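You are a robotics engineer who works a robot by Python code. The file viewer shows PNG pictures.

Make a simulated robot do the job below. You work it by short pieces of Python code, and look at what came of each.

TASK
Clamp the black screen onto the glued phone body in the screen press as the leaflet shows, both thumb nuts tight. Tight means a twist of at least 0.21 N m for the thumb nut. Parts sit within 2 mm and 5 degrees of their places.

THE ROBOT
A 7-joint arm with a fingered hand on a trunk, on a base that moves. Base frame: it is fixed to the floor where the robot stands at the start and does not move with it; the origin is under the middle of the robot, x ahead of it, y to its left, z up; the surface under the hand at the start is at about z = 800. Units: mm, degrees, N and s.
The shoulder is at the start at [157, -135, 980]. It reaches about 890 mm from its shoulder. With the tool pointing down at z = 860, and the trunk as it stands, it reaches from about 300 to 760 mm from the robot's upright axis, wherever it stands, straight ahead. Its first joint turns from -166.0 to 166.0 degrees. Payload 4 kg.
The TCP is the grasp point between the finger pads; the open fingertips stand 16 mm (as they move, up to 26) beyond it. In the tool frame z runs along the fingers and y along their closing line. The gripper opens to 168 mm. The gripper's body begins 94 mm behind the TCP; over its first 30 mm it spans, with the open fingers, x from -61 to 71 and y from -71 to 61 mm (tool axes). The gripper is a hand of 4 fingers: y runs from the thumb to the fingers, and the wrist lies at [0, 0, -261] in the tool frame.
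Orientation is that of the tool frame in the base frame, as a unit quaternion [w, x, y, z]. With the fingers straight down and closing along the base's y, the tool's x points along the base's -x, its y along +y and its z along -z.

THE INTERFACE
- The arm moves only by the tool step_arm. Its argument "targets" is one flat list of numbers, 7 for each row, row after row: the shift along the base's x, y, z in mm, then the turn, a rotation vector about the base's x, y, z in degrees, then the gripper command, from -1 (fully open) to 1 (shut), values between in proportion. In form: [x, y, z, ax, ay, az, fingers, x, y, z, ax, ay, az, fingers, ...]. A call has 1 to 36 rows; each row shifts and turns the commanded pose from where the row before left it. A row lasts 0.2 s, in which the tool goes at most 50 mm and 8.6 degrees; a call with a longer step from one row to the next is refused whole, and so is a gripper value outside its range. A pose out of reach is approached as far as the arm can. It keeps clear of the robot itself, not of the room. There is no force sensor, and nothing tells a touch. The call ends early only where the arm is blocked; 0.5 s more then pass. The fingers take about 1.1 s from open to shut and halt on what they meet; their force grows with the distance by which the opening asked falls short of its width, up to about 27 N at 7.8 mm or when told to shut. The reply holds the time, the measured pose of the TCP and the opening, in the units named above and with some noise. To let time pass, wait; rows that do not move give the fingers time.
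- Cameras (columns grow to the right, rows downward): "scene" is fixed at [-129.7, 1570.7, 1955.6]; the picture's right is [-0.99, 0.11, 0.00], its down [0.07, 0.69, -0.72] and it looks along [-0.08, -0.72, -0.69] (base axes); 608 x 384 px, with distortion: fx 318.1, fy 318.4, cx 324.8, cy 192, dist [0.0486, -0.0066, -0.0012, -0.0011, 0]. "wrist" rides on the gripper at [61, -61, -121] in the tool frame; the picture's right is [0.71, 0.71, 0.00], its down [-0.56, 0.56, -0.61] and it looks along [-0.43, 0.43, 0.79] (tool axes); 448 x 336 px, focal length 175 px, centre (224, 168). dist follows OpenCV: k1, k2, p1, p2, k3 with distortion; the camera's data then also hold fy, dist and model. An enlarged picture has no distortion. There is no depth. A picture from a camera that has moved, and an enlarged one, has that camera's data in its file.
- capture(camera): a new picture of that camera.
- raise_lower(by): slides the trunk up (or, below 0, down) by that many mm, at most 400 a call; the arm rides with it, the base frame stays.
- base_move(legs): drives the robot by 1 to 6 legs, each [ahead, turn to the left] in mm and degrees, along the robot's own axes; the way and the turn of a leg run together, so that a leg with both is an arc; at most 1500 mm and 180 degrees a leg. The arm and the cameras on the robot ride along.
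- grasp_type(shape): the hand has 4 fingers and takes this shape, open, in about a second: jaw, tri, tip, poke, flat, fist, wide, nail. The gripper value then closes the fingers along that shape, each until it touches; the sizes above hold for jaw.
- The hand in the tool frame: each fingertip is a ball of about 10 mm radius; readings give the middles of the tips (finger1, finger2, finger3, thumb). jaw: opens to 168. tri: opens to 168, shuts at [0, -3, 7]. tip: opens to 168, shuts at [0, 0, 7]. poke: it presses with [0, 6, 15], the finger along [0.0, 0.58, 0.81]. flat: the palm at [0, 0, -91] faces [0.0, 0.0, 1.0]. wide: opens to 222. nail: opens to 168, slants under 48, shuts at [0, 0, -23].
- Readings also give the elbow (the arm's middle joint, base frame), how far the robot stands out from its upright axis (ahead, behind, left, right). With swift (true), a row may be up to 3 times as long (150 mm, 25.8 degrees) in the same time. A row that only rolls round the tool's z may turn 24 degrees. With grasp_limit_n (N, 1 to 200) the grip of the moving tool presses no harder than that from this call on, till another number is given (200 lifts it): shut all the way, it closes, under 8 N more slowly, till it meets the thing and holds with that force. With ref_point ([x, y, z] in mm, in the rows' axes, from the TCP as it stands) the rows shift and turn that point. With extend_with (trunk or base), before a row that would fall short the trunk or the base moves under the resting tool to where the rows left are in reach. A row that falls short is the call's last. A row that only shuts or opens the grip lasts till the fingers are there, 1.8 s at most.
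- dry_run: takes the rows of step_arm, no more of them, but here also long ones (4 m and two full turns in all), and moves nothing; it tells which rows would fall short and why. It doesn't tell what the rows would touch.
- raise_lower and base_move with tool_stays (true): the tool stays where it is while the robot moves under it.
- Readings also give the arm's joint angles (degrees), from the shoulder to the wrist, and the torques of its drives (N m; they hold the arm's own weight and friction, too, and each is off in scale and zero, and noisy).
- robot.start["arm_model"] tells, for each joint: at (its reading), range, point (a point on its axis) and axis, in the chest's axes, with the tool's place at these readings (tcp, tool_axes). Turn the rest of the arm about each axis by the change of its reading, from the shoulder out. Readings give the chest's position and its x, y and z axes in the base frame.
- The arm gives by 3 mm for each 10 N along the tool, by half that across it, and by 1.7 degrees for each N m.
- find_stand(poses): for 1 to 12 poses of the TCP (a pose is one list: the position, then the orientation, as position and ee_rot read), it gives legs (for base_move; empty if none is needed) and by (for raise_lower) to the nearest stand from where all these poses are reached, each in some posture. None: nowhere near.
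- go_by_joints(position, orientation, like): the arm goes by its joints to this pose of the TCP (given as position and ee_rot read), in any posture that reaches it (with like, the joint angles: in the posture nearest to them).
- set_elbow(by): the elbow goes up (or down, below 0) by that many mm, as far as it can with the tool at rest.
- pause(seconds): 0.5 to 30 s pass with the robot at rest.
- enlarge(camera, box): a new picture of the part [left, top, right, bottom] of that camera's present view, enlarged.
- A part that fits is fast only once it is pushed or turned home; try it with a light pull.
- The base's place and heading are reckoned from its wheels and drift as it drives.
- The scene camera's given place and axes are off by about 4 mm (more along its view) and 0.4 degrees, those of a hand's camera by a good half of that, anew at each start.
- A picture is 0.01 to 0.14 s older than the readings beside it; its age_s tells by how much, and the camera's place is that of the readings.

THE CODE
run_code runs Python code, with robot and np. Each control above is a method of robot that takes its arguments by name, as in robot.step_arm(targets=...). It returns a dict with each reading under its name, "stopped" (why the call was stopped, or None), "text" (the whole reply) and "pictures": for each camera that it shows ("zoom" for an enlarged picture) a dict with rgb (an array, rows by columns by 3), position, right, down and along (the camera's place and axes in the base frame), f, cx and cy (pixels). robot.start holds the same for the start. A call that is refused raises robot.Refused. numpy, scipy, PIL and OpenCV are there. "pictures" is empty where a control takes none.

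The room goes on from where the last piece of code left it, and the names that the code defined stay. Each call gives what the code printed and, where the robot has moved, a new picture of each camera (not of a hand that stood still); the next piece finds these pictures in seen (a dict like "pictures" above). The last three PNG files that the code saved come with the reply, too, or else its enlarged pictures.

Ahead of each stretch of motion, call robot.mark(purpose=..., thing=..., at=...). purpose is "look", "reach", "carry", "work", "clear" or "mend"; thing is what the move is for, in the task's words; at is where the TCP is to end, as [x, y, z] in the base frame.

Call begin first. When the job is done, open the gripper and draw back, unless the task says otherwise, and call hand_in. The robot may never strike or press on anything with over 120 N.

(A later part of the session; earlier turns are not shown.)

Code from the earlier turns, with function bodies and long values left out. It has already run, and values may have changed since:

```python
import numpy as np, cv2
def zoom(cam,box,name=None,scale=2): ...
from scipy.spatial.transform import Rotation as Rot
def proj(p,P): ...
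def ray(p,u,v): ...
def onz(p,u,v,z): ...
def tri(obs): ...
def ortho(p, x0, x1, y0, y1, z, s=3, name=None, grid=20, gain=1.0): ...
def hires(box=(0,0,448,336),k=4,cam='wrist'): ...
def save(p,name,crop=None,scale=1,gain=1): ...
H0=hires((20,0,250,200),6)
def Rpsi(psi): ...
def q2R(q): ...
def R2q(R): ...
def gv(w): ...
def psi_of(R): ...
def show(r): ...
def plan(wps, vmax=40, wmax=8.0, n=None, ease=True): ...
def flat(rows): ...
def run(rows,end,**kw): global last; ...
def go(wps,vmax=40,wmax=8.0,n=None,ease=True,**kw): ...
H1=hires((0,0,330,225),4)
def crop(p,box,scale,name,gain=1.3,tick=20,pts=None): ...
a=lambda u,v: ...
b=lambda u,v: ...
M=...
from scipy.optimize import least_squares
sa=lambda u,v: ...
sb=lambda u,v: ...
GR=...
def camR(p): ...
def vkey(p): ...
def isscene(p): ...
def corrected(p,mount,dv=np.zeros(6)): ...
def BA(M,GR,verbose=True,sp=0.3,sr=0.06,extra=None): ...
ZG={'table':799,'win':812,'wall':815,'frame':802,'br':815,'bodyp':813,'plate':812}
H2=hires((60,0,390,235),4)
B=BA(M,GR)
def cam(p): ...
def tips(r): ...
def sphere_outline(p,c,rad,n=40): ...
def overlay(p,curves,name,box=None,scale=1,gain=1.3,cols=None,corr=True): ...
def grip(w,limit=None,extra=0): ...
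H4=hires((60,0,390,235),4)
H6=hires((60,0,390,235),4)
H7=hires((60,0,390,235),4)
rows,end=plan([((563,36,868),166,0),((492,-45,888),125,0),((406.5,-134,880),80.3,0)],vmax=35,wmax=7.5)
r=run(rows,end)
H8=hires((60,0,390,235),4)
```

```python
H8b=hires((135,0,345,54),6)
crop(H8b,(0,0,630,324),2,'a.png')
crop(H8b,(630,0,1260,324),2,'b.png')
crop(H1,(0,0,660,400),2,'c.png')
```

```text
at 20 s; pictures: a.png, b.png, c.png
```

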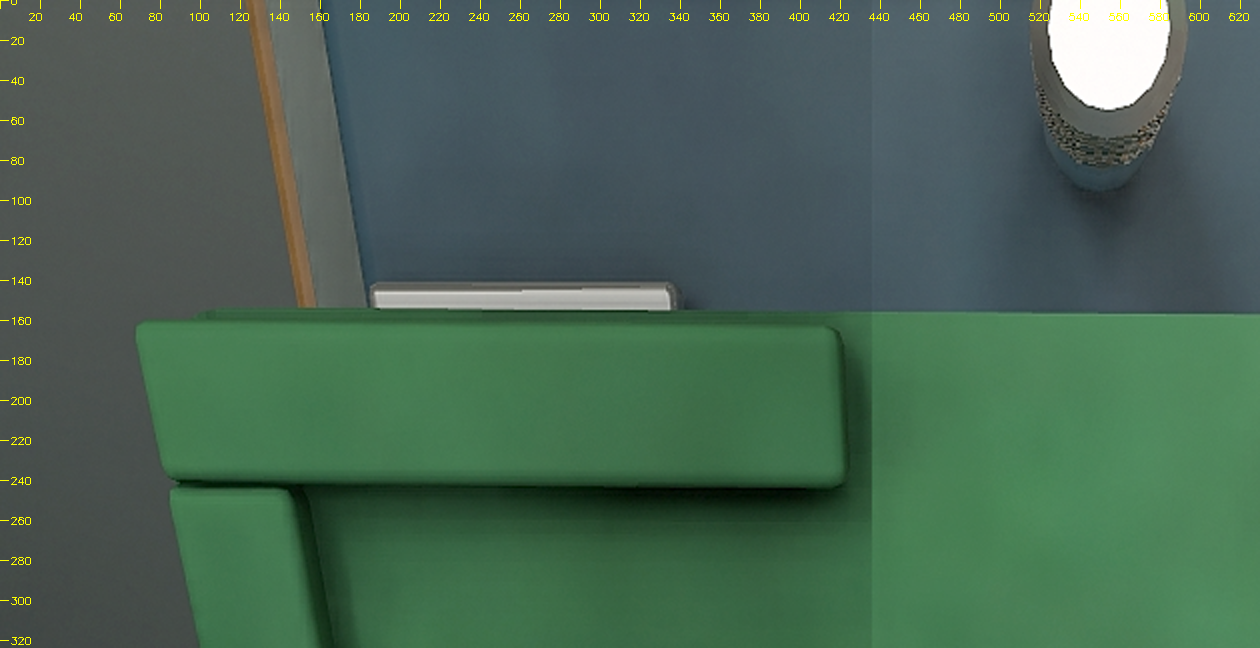

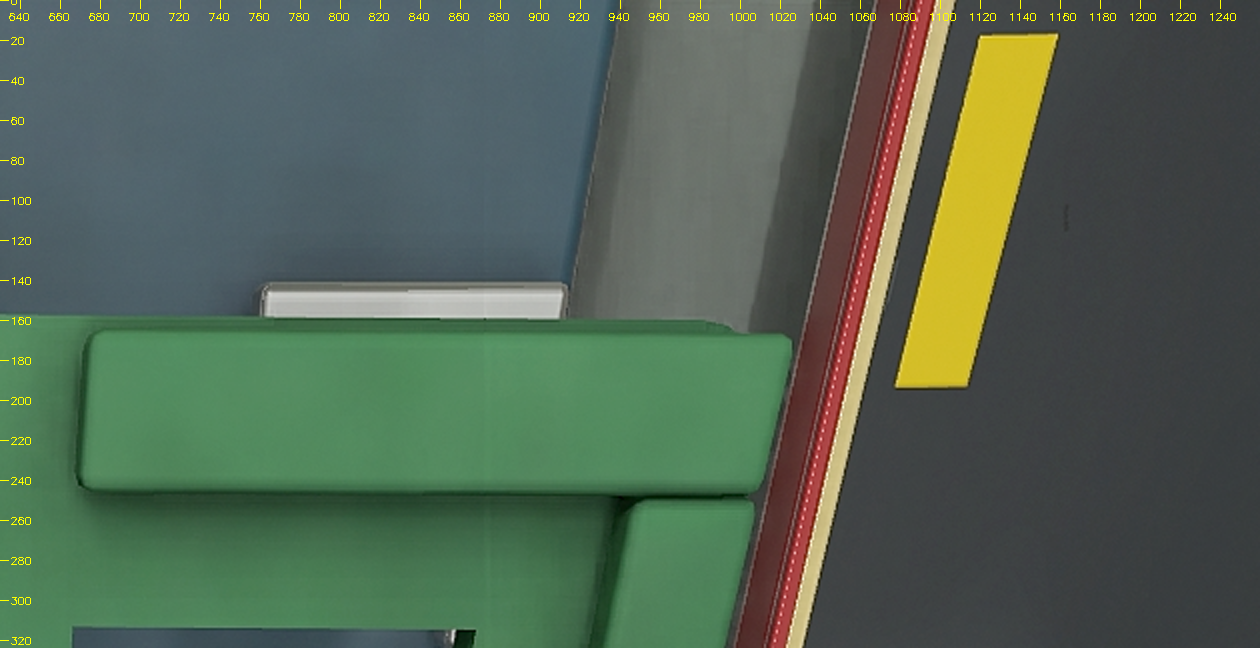

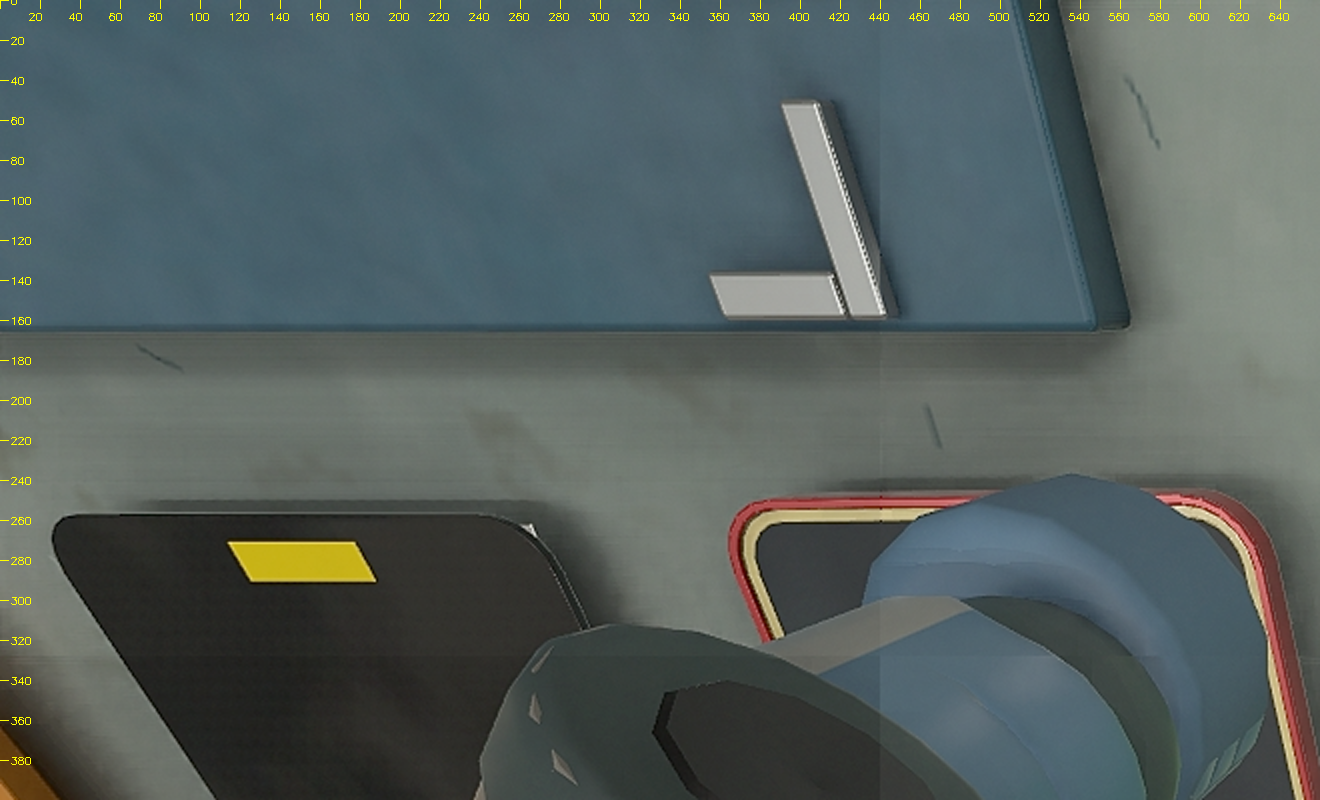

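```python
def addobs(k,o,g=None):
    M.setdefault(k,[])
    M[k]=[x for x in M[k] if x[0] is not o[0]]+[o]
    if g and k not in GR.setdefault(g,[]): GR[g].append(k)
addobs('br1',(H8b,913,143)); addobs('br3',(H8b,762,143))
for k,os_ in {'br6':[(H8b,185.5,143),b(884,196)],'br7':[(H8b,337.5,143),b(765,296)]}.items():
    for o in os_: addobs(k,o,'br')
for k,os_ in {'ybln':[(H8b,1120,17.5),b(294,814),(H4,102,259)],'yblf':[(H8b,1159,17),b(272,833),(H4,115,289)],'ybrf':[(H8b,1114,193),b(184,735),(H4,22,290)],'ybrn':[(H8b,1077.5,193.5),b(206,715),(H4,8,260)]}.items():
    for o in os_: addobs(k,o,'bodyp')
for k,os_ in {'ysrn':[(H1,114,271),(H8,910,552)],'ysln':[(H1,177.5,271),(H8,923,497)],'yslf':[(H1,188.5,291),(H8,940,497)],'ysrf':[(H1,125.5,291),(H8,927,552)]}.items():
    for o in os_: addobs(k,o,'screen')
addobs('studL',(H8b,555,18)); addobs('ys',(H8,925,524.5),'screen')
for k,uv in {'t1':(401,421),'t2':(756,337),'t10':(545,69),'t9':(19,179)}.items(): addobs(k,(H4,)+uv)
M['t6']=M['t6'][:2]
ZG.update(B['zg']);ZG['screen']=810
B=BA(M,GR)
for k in ('br1','br2','br3','br4','br5','br6','br7','studL','plate','plate2','ybln','yblf','ybrf','ybrn','ys'): print(k,np.round(B['X'][k],2))
def fitrect(p,uvs,W,L,z0):
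    # uvs: near-right, near-left, far-left, far-right corners as seen with the camera at the near end; free 6-dof pose
    q=cam(p); mdl=np.array([[-L/2,-W/2,0],[-L/2,W/2,0],[L/2,W/2,0],[L/2,-W/2,0]])
    P=np.array([onz(q,u,v,z0) for u,v in uvs]); d=(P[2]+P[3]-P[0]-P[1]); x0=np.r_[P.mean(0),0,0,np.degrees(np.arctan2(d[1],d[0]))]
    f=lambda x:(proj(q,x[:3]+Rot.from_euler('xyz',x[3:],degrees=True).apply(mdl))-uvs).ravel()
    s=least_squares(f,x0); return s.x,np.round(s.fun,1)
print(fitrect(H2,np.array([(368,128),(956,131),(805,855),(508,854)]),86.1,168.5,816.5))
print(fitrect(H8,np.array([(345.5,107),(984,111.5),(810,873),(503,872)]),86.1,168.5,880))
print(last['position'])
```

```text
cost 50.16175557936272 n 353
mount [-1.39  1.47  1.14 -0.04  0.2  -0.25] +- [0.37 1.07 1.33 0.07 0.09 0.11]
scene [-1.44 -1.84  3.22 -0.3  -0.27 -0.29]
 view [319.6, -58.0, 1219.9] [-0.15  0.06  0.11  0.03 -0.02 -0.04]
 view [420.7, -49.7, 1001.1] [-0.06  0.11  0.19 -0.    0.01  0.  ]
 view [480.8, 61.0, 1036.4] [ 0.52  0.41 -0.28  0.06 -0.02  0.09]
 view [492.6, 62.2, 966.9] [-0.13 -0.22 -0.04 -0.03  0.02  0.01]
 view [493.0, 63.1, 946.1] [-0.07 -0.32 -0.   -0.01  0.03 -0.02]
{'table': (800.39, 1.72), 'win': (813.71, 1.73), 'wall': (816.57, 1.73), 'frame': (804.49, 1.76), 'br': (817.47, 1.71), 'bodyp': (815.3, 1.71), 'plate': (812.76, 1.74), 'screen': (810.76, 1.77)}
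big []
br1 [470.01 -54.36 817.46]
br2 [449.5  -55.32 817.47]
br3 [449.98 -51.1  817.45]
br4 [466.6  -74.77 817.52]
br5 [462.76 -73.65 817.46]
br6 [373.09 -38.41 817.47]
br7 [393.33 -41.75 817.45]
studL [423.06 -38.09 858.78]
plate [475.3  -30.79 812.76]
plate2 [376.17 -14.39 812.76]
ybln [496.4  -45.98 815.3 ]
yblf [501.35 -46.74 815.3 ]
ybrf [498.63 -64.52 815.33]
ybrn [493.69 -63.73 815.26]
ys [ 482.06 -155.69  810.78]
(array([ 5.78065575e+02,  4.74130397e+01,  8.16550551e+02, -1.42850349e-01,
       -1.57561091e-01, -9.61513294e+00]), array([-0. , -0.3, -0. , -0.1, -1.9,  0.4,  2. ,  0.4]))
(array([ 4.06139562e+02, -1.32467641e+02,  8.79821991e+02, -7.97540761e-02,
        1.90512610e-01, -9.97139811e+01]), array([-0.1, -0.4, -0.1,  0.1, -1.2,  0.3,  1.5,  0.2]))
[405.7, -133.3, 880.7]
at 20 s; pictures: none, as the robot has not moved
```

```python
r=go([((406.5,-136.2,860),80.5,0),((406.5,-136.2,835),80.5,0)],vmax=16)
H9=hires((60,0,390,235),4)
save(H9,'a.png',gain=1.3)
H9b=hires((135,0,345,54),6)
save(H9b,'b.png',gain=1.3)
S9=zoom('scene',[180,115,235,160],'c.png')
```

```text
t 21.4 pos [406.3, -135.6, 833.9] psi 80.28 zaxis [-4.4e-03  7.0e-04 -1.0e+00] w 126.3 stopped None
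  tips [[71.9, 0.1, 6.8], [-0.2, 71.3, 7.0], [-71.8, 0.3, 7.0], [-0.4, -72.4, 6.9]] 
  q [59.0, -60.4, 8.0, 138.2, 0.0, 33.9, 56.1] tau [0.46, 0.74, -8.78, -4.36, -0.11, -0.03, -0.04] chest [0.2, 0.3, 1058.8]
  cmd [ 406.5 -136.2  835. ] 80.5 0.0 rows 5
at 21 s; pictures: scene, wrist, a.png, b.png, c.png
```

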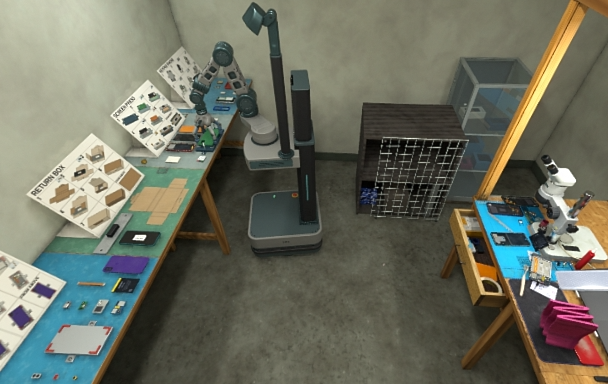

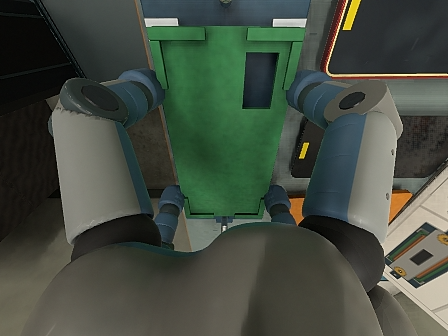

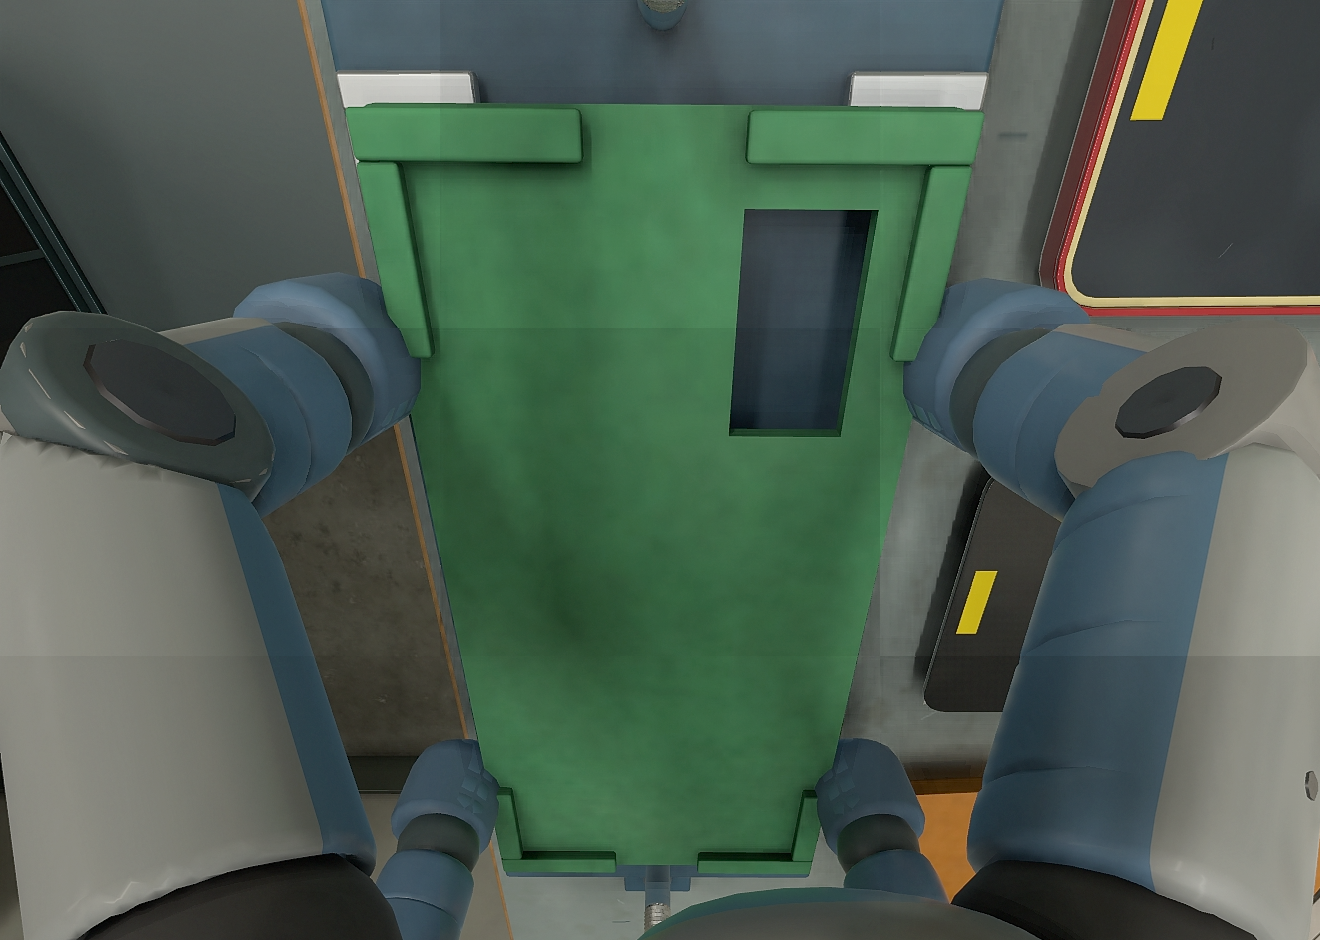

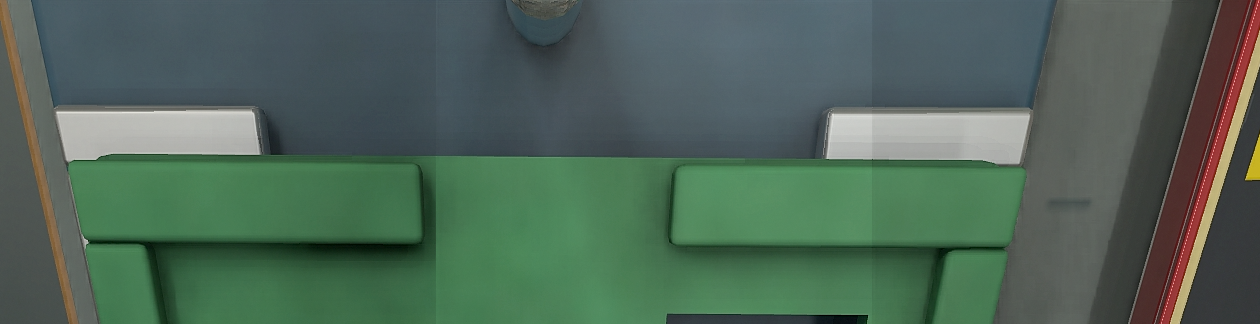

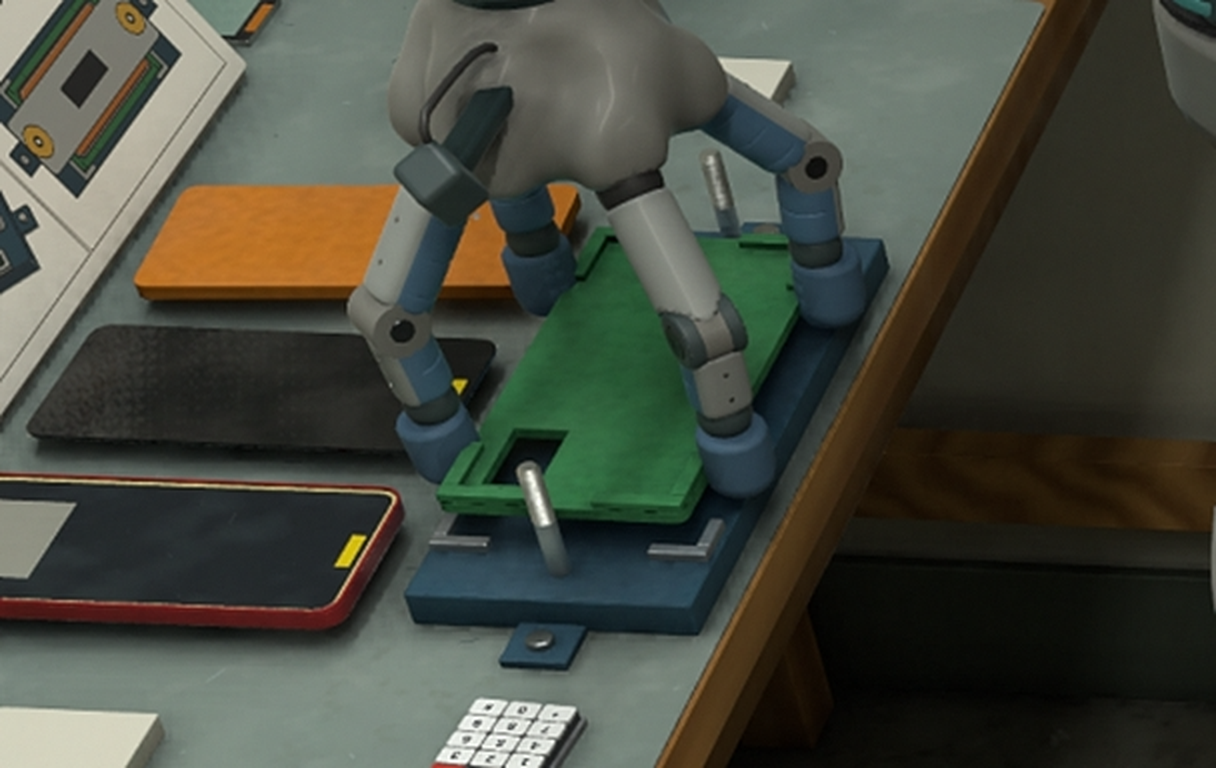

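```python
from scipy.ndimage import map_coordinates,gaussian_filter
def edgepts(p,A,Bp,w=1.5,n=25,chan=None,sign=0,first=False,sig=0.8,q=None):
    # sub-pixel edge near the 3D segment A-Bp (horizontal); searches +-w mm sideways (positive = left of A->B)
    q=q or cam(p); A=np.array(A,float);Bp=np.array(Bp,float); d=(Bp-A);d/=np.linalg.norm(d); nrm=np.array([-d[1],d[0],0])
    im=gaussian_filter(p['rgb'].astype(float),(sig,sig,0))
    if chan is not None: im=(im@np.array(chan,float))[...,None]
    out=[];ss=np.linspace(-w,w,int(w*40)+1)
    for t in np.linspace(0,1,n):
        P=A+(Bp-A)*t+np.outer(ss,nrm); uv=proj(q,P)-.5
        if uv.min()<1 or uv[:,0].max()>im.shape[1]-2 or uv[:,1].max()>im.shape[0]-2: continue
        pr=np.stack([map_coordinates(im[...,c],[uv[:,1],uv[:,0]],order=1) for c in range(im.shape[2])],1)
        g=np.gradient(gaussian_filter(pr,(1.5,0)),axis=0); g=np.linalg.norm(g,axis=1) if sign==0 else sign*g.sum(1)
        i=np.argmax(g[2:-2])+2; lo=i;hi=i
        while lo>0 and g[lo-1]>.6*g[i]: lo-=1
        while hi<len(g)-1 and g[hi+1]>.6*g[i]: hi+=1
        wt=g[lo:hi+1]-.6*g[i]+1e-9
        out.append(A+(Bp-A)*t+nrm*(wt@ss[lo:hi+1]/wt.sum()))
    return np.array(out)
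PC=np.array([406.67,-135.3]);PA=80.55
def pf(P):  # press frame: a along to the left, l away from the robot
    P=np.asarray(P,float);d=P[...,:2]-PC;c,s=np.cos(np.radians(PA)),np.sin(np.radians(PA))
    return np.stack([d[...,0]*c+d[...,1]*s,d[...,0]*s-d[...,1]*c],-1)
def fp(a_,l,z):
    c,s=np.cos(np.radians(PA)),np.sin(np.radians(PA)); return np.array([PC[0]+a_*c+l*s,PC[1]+a_*s-l*c,z])
def rline(x,y):
    k=np.ones(len(x),bool)
    for i in range(4):
        co=np.polyfit(x[k],y[k],1);e=y-np.polyval(co,x);k=np.abs(e)<max(2.5*1.48*np.median(np.abs(e)),.04)
    return co,e[k].std(),k.sum()
def pedge(p,a0,l0,a1,l1,z,label='',**kw):
    E=pf(edgepts(p,fp(a0,l0,z),fp(a1,l1,z),**kw))
    if abs(a1-a0)>abs(l1-l0):
        co,sd,n=rline(E[:,0],E[:,1]); m=(a0+a1)/2; print(label,'l=%.2f at a=%.0f'%(np.polyval(co,m),m),'yaw %.2f'%-np.degrees(co[0]),'sd %.2f n %d'%(sd,n))
    else:
        co,sd,n=rline(E[:,1],E[:,0]); m=(l0+l1)/2; print(label,'a=%.2f at l=%.0f'%(np.polyval(co,m),m),'yaw %.2f'%np.degrees(co[0]),'sd %.2f n %d'%(sd,n))
    return co
x,e=fitrect(H9,np.array([(345.5,107),(984,111.5),(810,873),(503,872)]),86.1,168.5,833);print(np.round(x,2),pf(x[:3]))
zt=x[2]-2.86
G=[-1,2,-1]
pedge(H9b,85,-10,85,10,zt,'mould near end',chan=G)
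pedge(H9,-84,-10,-84,-4,zt,'mould far end',chan=G,w=2.5)
pedge(H9,-35,43,35,43,zt,'mould +l',chan=G)
pedge(H9,-35,-43,35,-43,zt,'mould -l',chan=G)
for u,v in [(55,107),(260,107),(828,108),(1033,109)]: print(np.round(pf(onz(cam(H9b),u,v,817.46)),2))
pedge(H9b,92,50,99,50,812.76,'plate +l');pedge(H9b,92,-50,99,-50,812.76,'plate -l')
pedge(H1,-10,50,100,50,812.76,'H1 plate +l');pedge(H0,-60,50,60,50,812.76,'H0 plate +l')
pedge(H1,85,32,85,42,817.46,'H1 bracket inner');pedge(H1,90,32,90,47,817.46,'H1 bracket outer',sign=0,w=.8)
pedge(H1,72,44,83,44,817.46,'H1 bracket inner l');pedge(H1,72,49,83,49,817.46,'H1 bracket outer l',w=.7)
crop(H0,(440,0,600,120),6,'a.png',pts=[proj(cam(H0),fp(*c,817.46)) for c in [(-69.5,44.3),(-69.5,49.1),(-85.3,44.3),(-85.3,49.1),(-90.15,49.1)]])
crop(H9,(480,820,840,940),3,'b.png',pts=[proj(cam(H9),fp(*c)) for c in [(-98.5,0,812.76),(-98.5,0,835),(-114,-50,812.76),(-114,0,812.76)]])
```

```text
[ 4.0746e+02 -1.3442e+02  8.3384e+02 -5.0000e-02 -2.0000e-02 -9.9730e+01] [0.99650132 0.63956601]
mould near end a=85.78 at l=0 yaw -0.27 sd 0.00 n 25
mould far end a=-83.56 at l=-7 yaw -0.54 sd 0.02 n 25
mould +l l=44.33 at a=0 yaw -0.09 sd 0.01 n 25
mould -l l=-43.13 at a=0 yaw -0.28 sd 0.01 n 24
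[ 89.79 -47.86]
[ 89.81 -27.47]
[89.8  29.03]
[89.75 49.44]
plate +l l=51.06 at a=96 yaw -0.10 sd 0.03 n 18
plate -l l=-49.66 at a=96 yaw -0.09 sd 0.01 n 21
H1 plate +l l=50.60 at a=45 yaw 0.74 sd 0.58 n 25
H0 plate +l l=51.20 at a=0 yaw -0.01 sd 0.02 n 25
H1 bracket inner a=85.72 at l=37 yaw 0.06 sd 0.01 n 25
H1 bracket outer a=90.08 at l=40 yaw 0.60 sd 0.06 n 23
H1 bracket inner l l=45.17 at a=78 yaw 0.49 sd 0.02 n 25
H1 bracket outer l l=49.15 at a=78 yaw 0.14 sd 0.01 n 25
at 21 s; pictures: a.png, b.png
```

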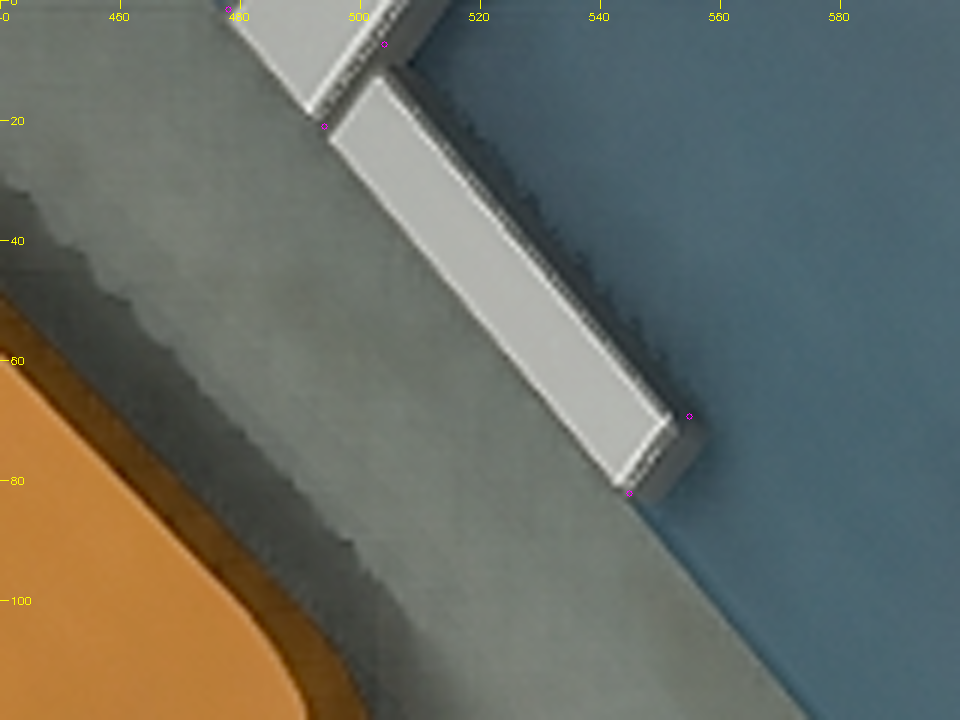

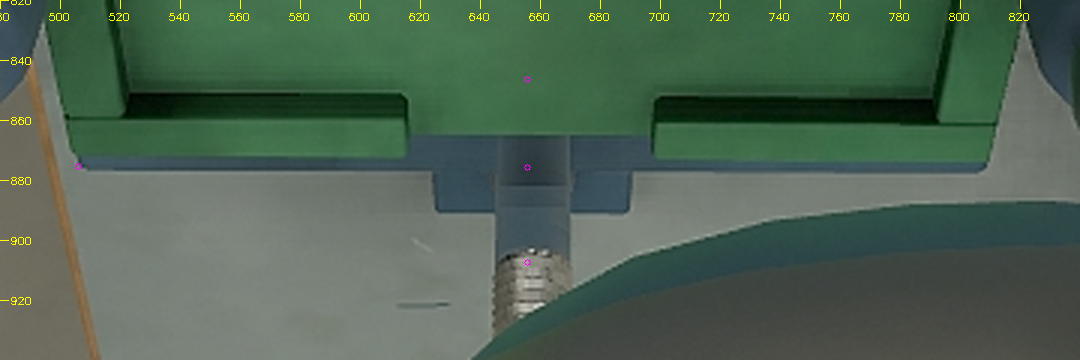

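```python
r=go([((406.3,-137.6,829.0),80.7,0)],n=2)
H10=hires((60,0,390,235),4)
H10b=hires((135,0,345,54),6)
save(H10b,'b.png',gain=1.3)
print(H10['position'],H9['position'])
x,e=fitrect(H10,np.array([(345.5,107),(984,111.5),(810,873),(503,872)]),86.1,168.5,833);print(np.round(x,2),pf(x[:3]))
zt=x[2]-2.86
pedge(H10b,84.5,-10,84.5,10,zt,'mould near end',chan=G)
pedge(H10,-35,43.5,35,43.5,zt,'mould +l',chan=G)
pedge(H10,-35,-43,35,-43,zt,'mould -l',chan=G)
pedge(H10b,92,50,97,50,812.76,'plate +l');pedge(H10b,92,-50,97,-50,812.76,'plate -l')
pedge(H10b,90,31,90,47,817.46,'bracket outer');pedge(H10b,90,-31,90,-47,817.46,'bracket outer')
save(H10,'a.png',gain=1.3)
S10=zoom('scene',[180,115,235,160],'c.png')
```

```text
t 22.3 pos [404.9, -137.2, 829.2] psi 80.89 zaxis [ 4.4e-03 -7.0e-04 -1.0e+00] w 126.3 stopped None
  tips [[71.9, 0.1, 6.8], [-0.2, 71.3, 7.0], [-71.8, 0.3, 7.0], [-0.4, -72.4, 6.9]] 
  q [59.2, -60.3, 8.7, 138.6, 0.0, 32.5, 55.4] tau [0.41, 0.17, -8.74, -4.38, 0.4, -0.38, -0.17] chest [-0.2, 0.3, 1058.9]
  cmd [ 406.3 -137.6  829. ] 80.7 0.0 rows 2
[419.8 -52.7 951.1] [422.  -51.1 955. ]
[ 4.0636e+02 -1.3607e+02  8.2985e+02  1.2000e-01  4.0000e-02 -9.9240e+01] [-0.80745423 -0.18130677]
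mould near end a=84.00 at l=0 yaw 0.21 sd 0.01 n 25
mould +l l=43.72 at a=0 yaw 0.19 sd 0.01 n 24
mould -l l=-43.95 at a=0 yaw 0.17 sd 0.02 n 25
plate +l l=50.70 at a=94 yaw -0.01 sd 0.03 n 20
plate -l l=-50.49 at a=94 yaw -0.22 sd 0.01 n 16
bracket outer a=89.50 at l=39 yaw 0.33 sd 0.01 n 25
bracket outer a=89.47 at l=-39 yaw 0.41 sd 0.01 n 25
at 22 s; pictures: scene, wrist, b.png, a.png, c.png
```

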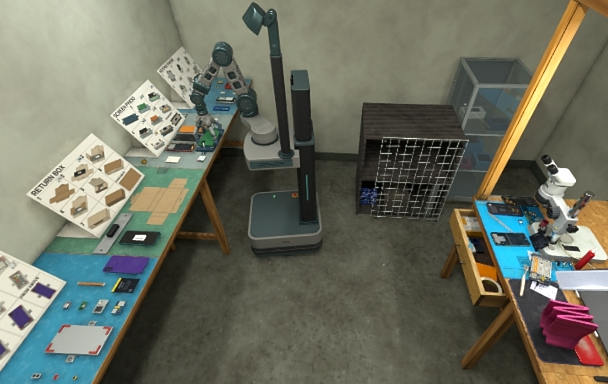

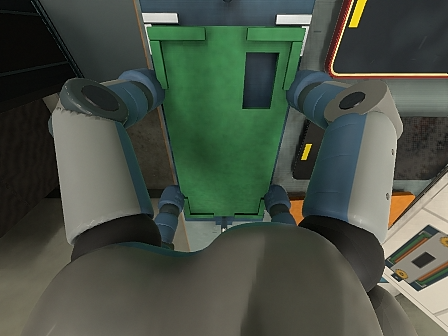

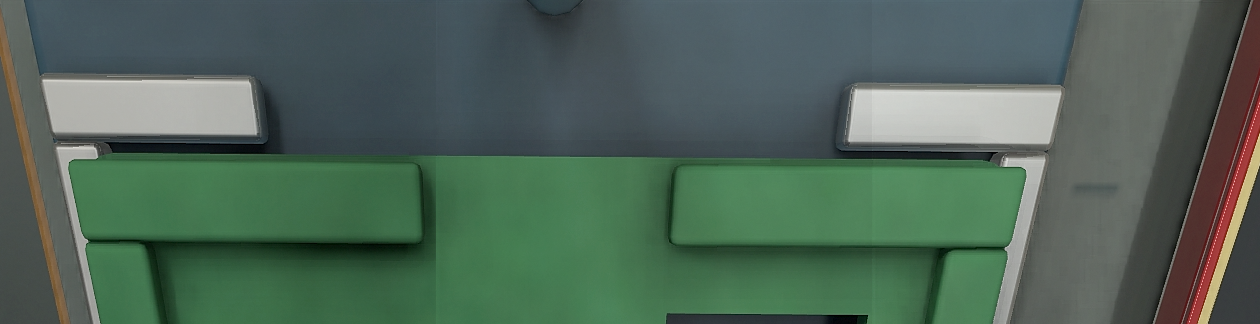

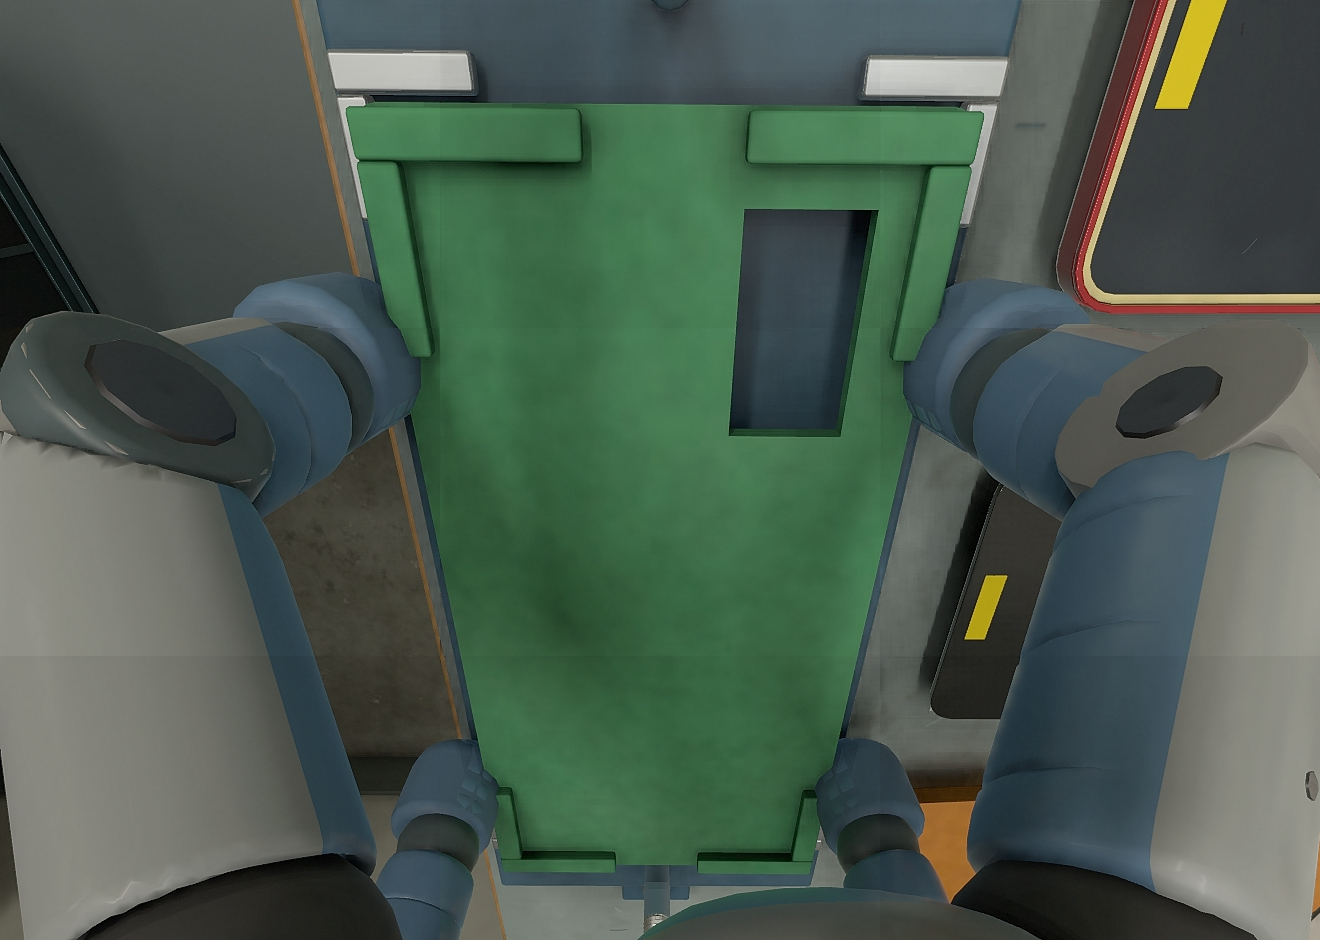

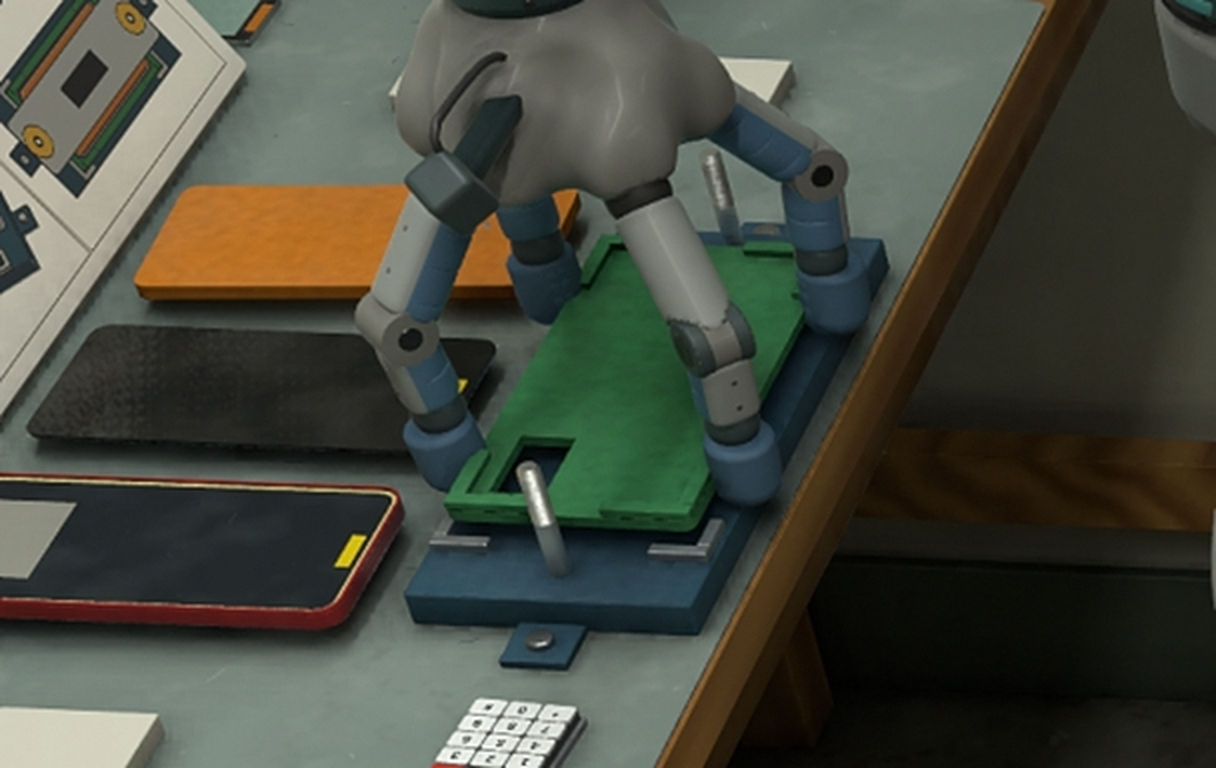

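```python
r=go([((406.4,-137.5,826.5),80.7,0)],n=1)
H11b=hires((135,0,345,54),6)
save(H11b,'b.png',gain=1.3)
pedge(H11b,92,50,96,50,812.76,'plate +l');pedge(H11b,92,-50,96,-50,812.76,'plate -l')
pedge(H11b,89.5,31,89.5,47,817.46,'bracket outer');pedge(H11b,89.5,-31,89.5,-47,817.46,'bracket outer')
x,e=fitrect({**H10,**{k:H11b[k] for k in('position','right','down','along')}},np.array([(345.5,107),(984,111.5),(810,873),(503,872)]),86.1,168.5,833);print(np.round(x,2),pf(x[:3]))
pedge(H11b,84.2,-10,84.2,10,x[2]-2.86,'mould near end',chan=G)
```

```text
t 23.0 pos [404.9, -137.1, 828.9] psi 80.64 zaxis [ 4.4e-03 -7.0e-04 -1.0e+00] w 126.2 stopped None
  tips [[71.9, 0.1, 6.8], [-0.2, 71.3, 7.0], [-71.8, 0.3, 7.0], [-0.4, -72.4, 6.9]] 
  q [59.1, -60.3, 8.8, 138.7, 0.1, 32.2, 55.4] tau [-0.31, 0.28, -7.73, -4.31, 0.22, -0.74, -0.08] chest [-0.4, 0.6, 1060.2]
  cmd [ 406.4 -137.5  826.5] 80.7 0.0 rows 1
plate +l l=49.91 at a=94 yaw -0.76 sd 0.03 n 24
plate -l l=-51.16 at a=94 yaw 0.08 sd 0.01 n 22
bracket outer a=89.79 at l=39 yaw 0.26 sd 0.01 n 25
bracket outer a=89.82 at l=-39 yaw 0.39 sd 0.01 n 25
[ 4.0557e+02 -1.3562e+02  8.2923e+02  3.9000e-01  6.0000e-02 -9.9280e+01] [-0.49630571 -1.02945144]
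mould near end a=84.30 at l=0 yaw 0.16 sd 0.01 n 25
at 23 s; pictures: scene, wrist, b.png
```

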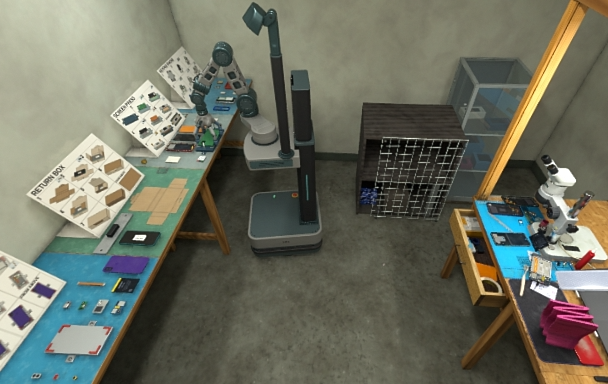

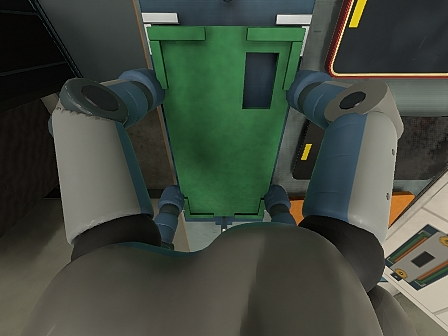

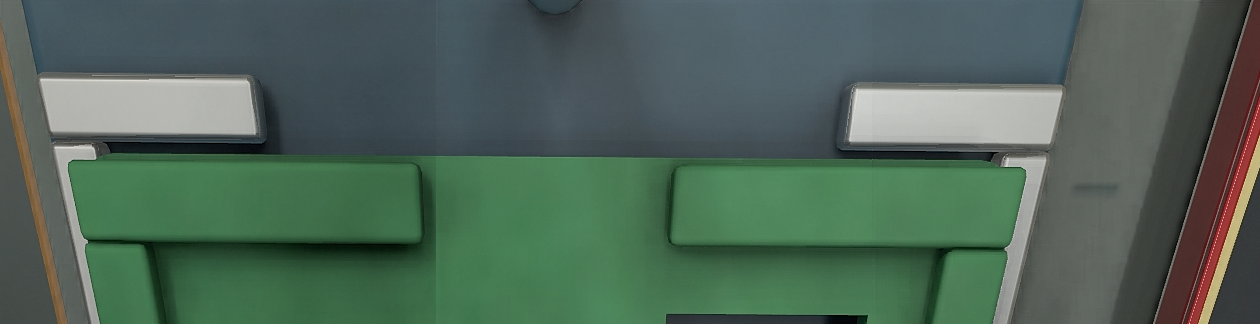

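```python
robot.mark(purpose='clear',thing='green mould',at=[406.4,-137.5,828.5])
r=run([[0,0,2.0,0,0,0,gv(144)],[0,0,0,0,0,0,gv(144)]],[406.4,-137.5,828.5,80.7,144])
H12=hires((60,0,390,235),4)
save(H12,'a.png',gain=1.3)
S12=zoom('scene',[180,115,235,160],'c.png')
```

```text
t 23.9 pos [406.9, -138.4, 827.6] psi 80.86 zaxis [ 6.0e-04 -1.9e-03 -1.0e+00] w 148.2 stopped None
  tips [[82.7, 0.7, 7.5], [-0.7, 82.0, 6.7], [-84.0, -0.1, 6.6], [0.7, -83.3, 6.7]] 
  q [59.0, -60.0, 9.3, 138.4, 0.0, 32.4, 55.2] tau [-0.16, 0.19, -8.84, -4.2, -0.09, -0.06, -0.03] chest [0.5, -0.7, 1060.0]
  cmd [ 406.4 -137.5  828.5] 80.7 144.0 rows 2
at 24 s; pictures: scene, wrist, a.png, c.png
```

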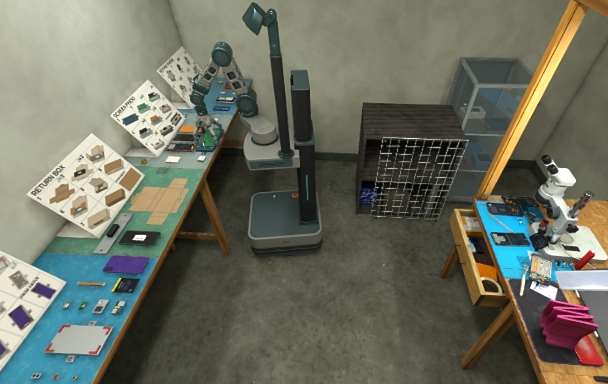

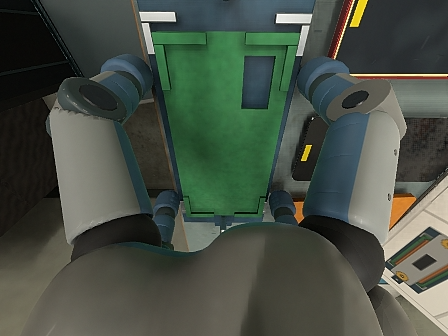

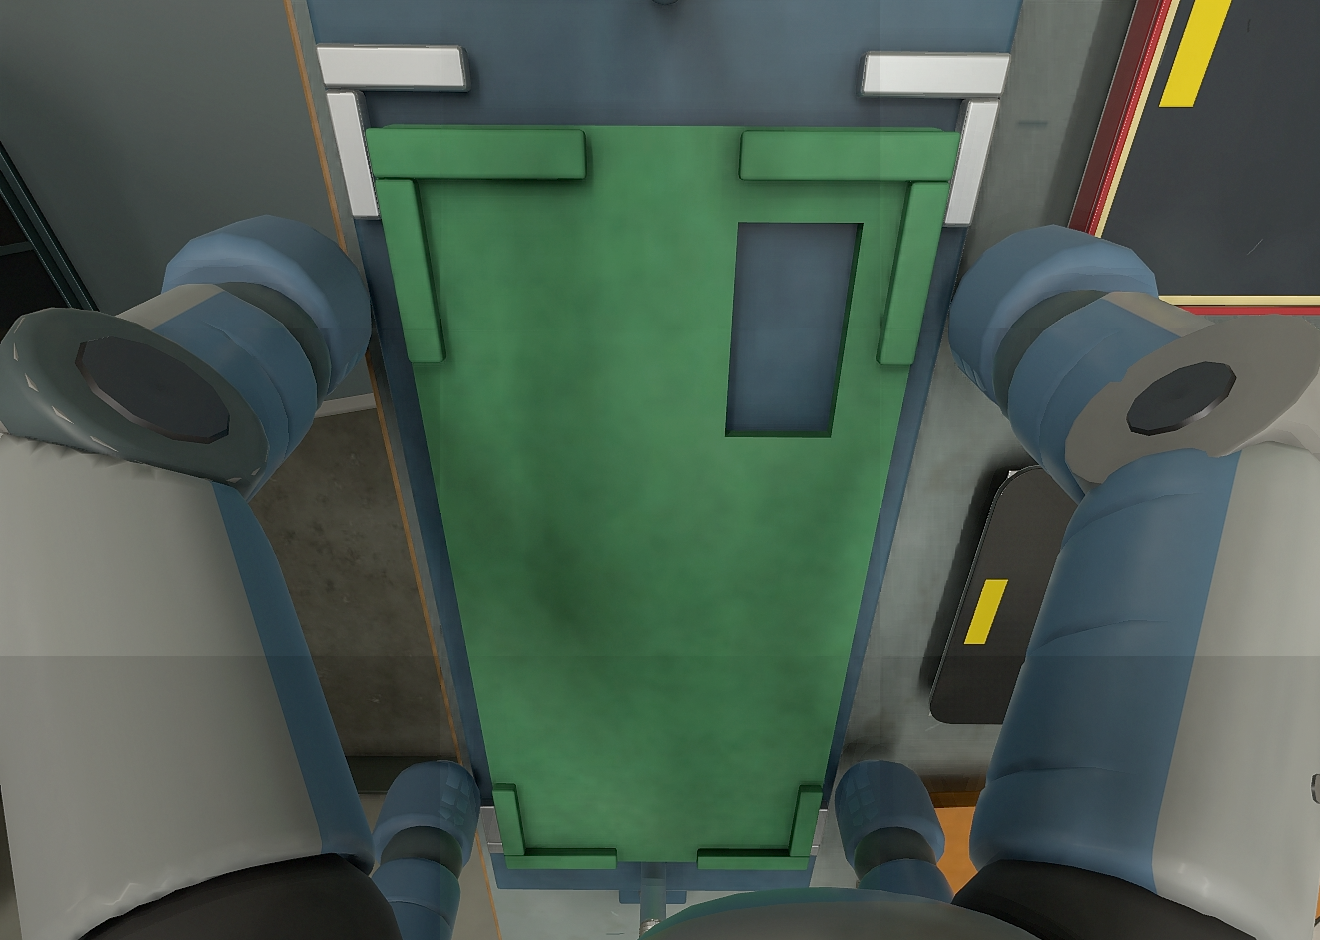

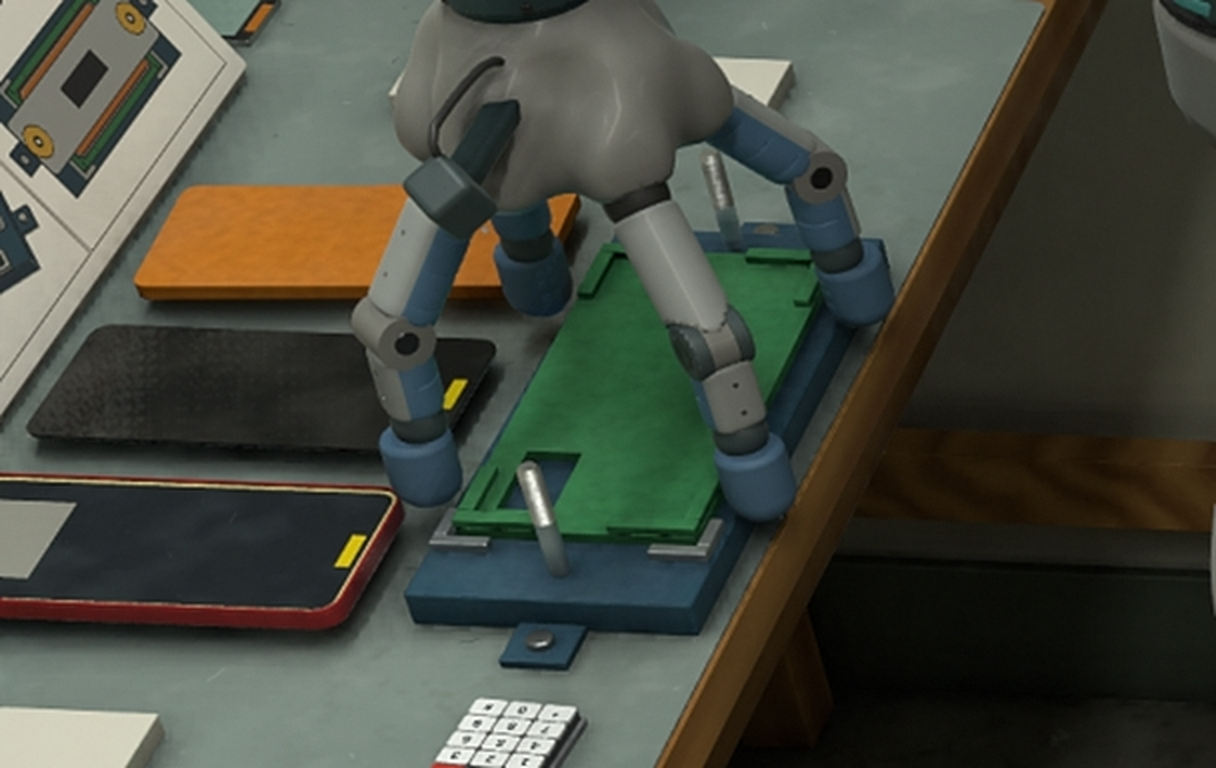

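```python
x,e=fitrect(H12,np.array([(366.5,128),(961,132),(810,870),(508,868)]),86.1,168.5,821);print(np.round(x,2),pf(x[:3]),e)
pedge(H12,89.5,31,89.5,47,817.46,'bracket outer');pedge(H12,89.5,-31,89.5,-47,817.46,'bracket outer')
pedge(H12,-20,50,40,50,812.76,'plate +l');pedge(H12,-20,-50,40,-50,812.76,'plate -l')
H12c=hires((172,185,276,238),6)
save(H12c,'a.png',scale=2,gain=1.5)
p=zoom('scene',[195,120,225,150],'b.png')
```

```text
[ 4.0717e+02 -1.3890e+02  8.2242e+02  2.2000e-01 -1.4600e+00 -9.8970e+01] [-3.46659607  1.08294757] [ 0.3  0.8  0.3 -1.1 -2.2  0.1  0.9  0.5]
bracket outer a=89.37 at l=39 yaw 0.26 sd 0.01 n 25
bracket outer a=89.38 at l=-39 yaw 0.37 sd 0.02 n 25
plate +l l=50.83 at a=10 yaw 0.06 sd 0.03 n 23
plate -l l=-50.06 at a=10 yaw 0.00 sd 0.03 n 22
at 24 s; pictures: a.png, b.png
```

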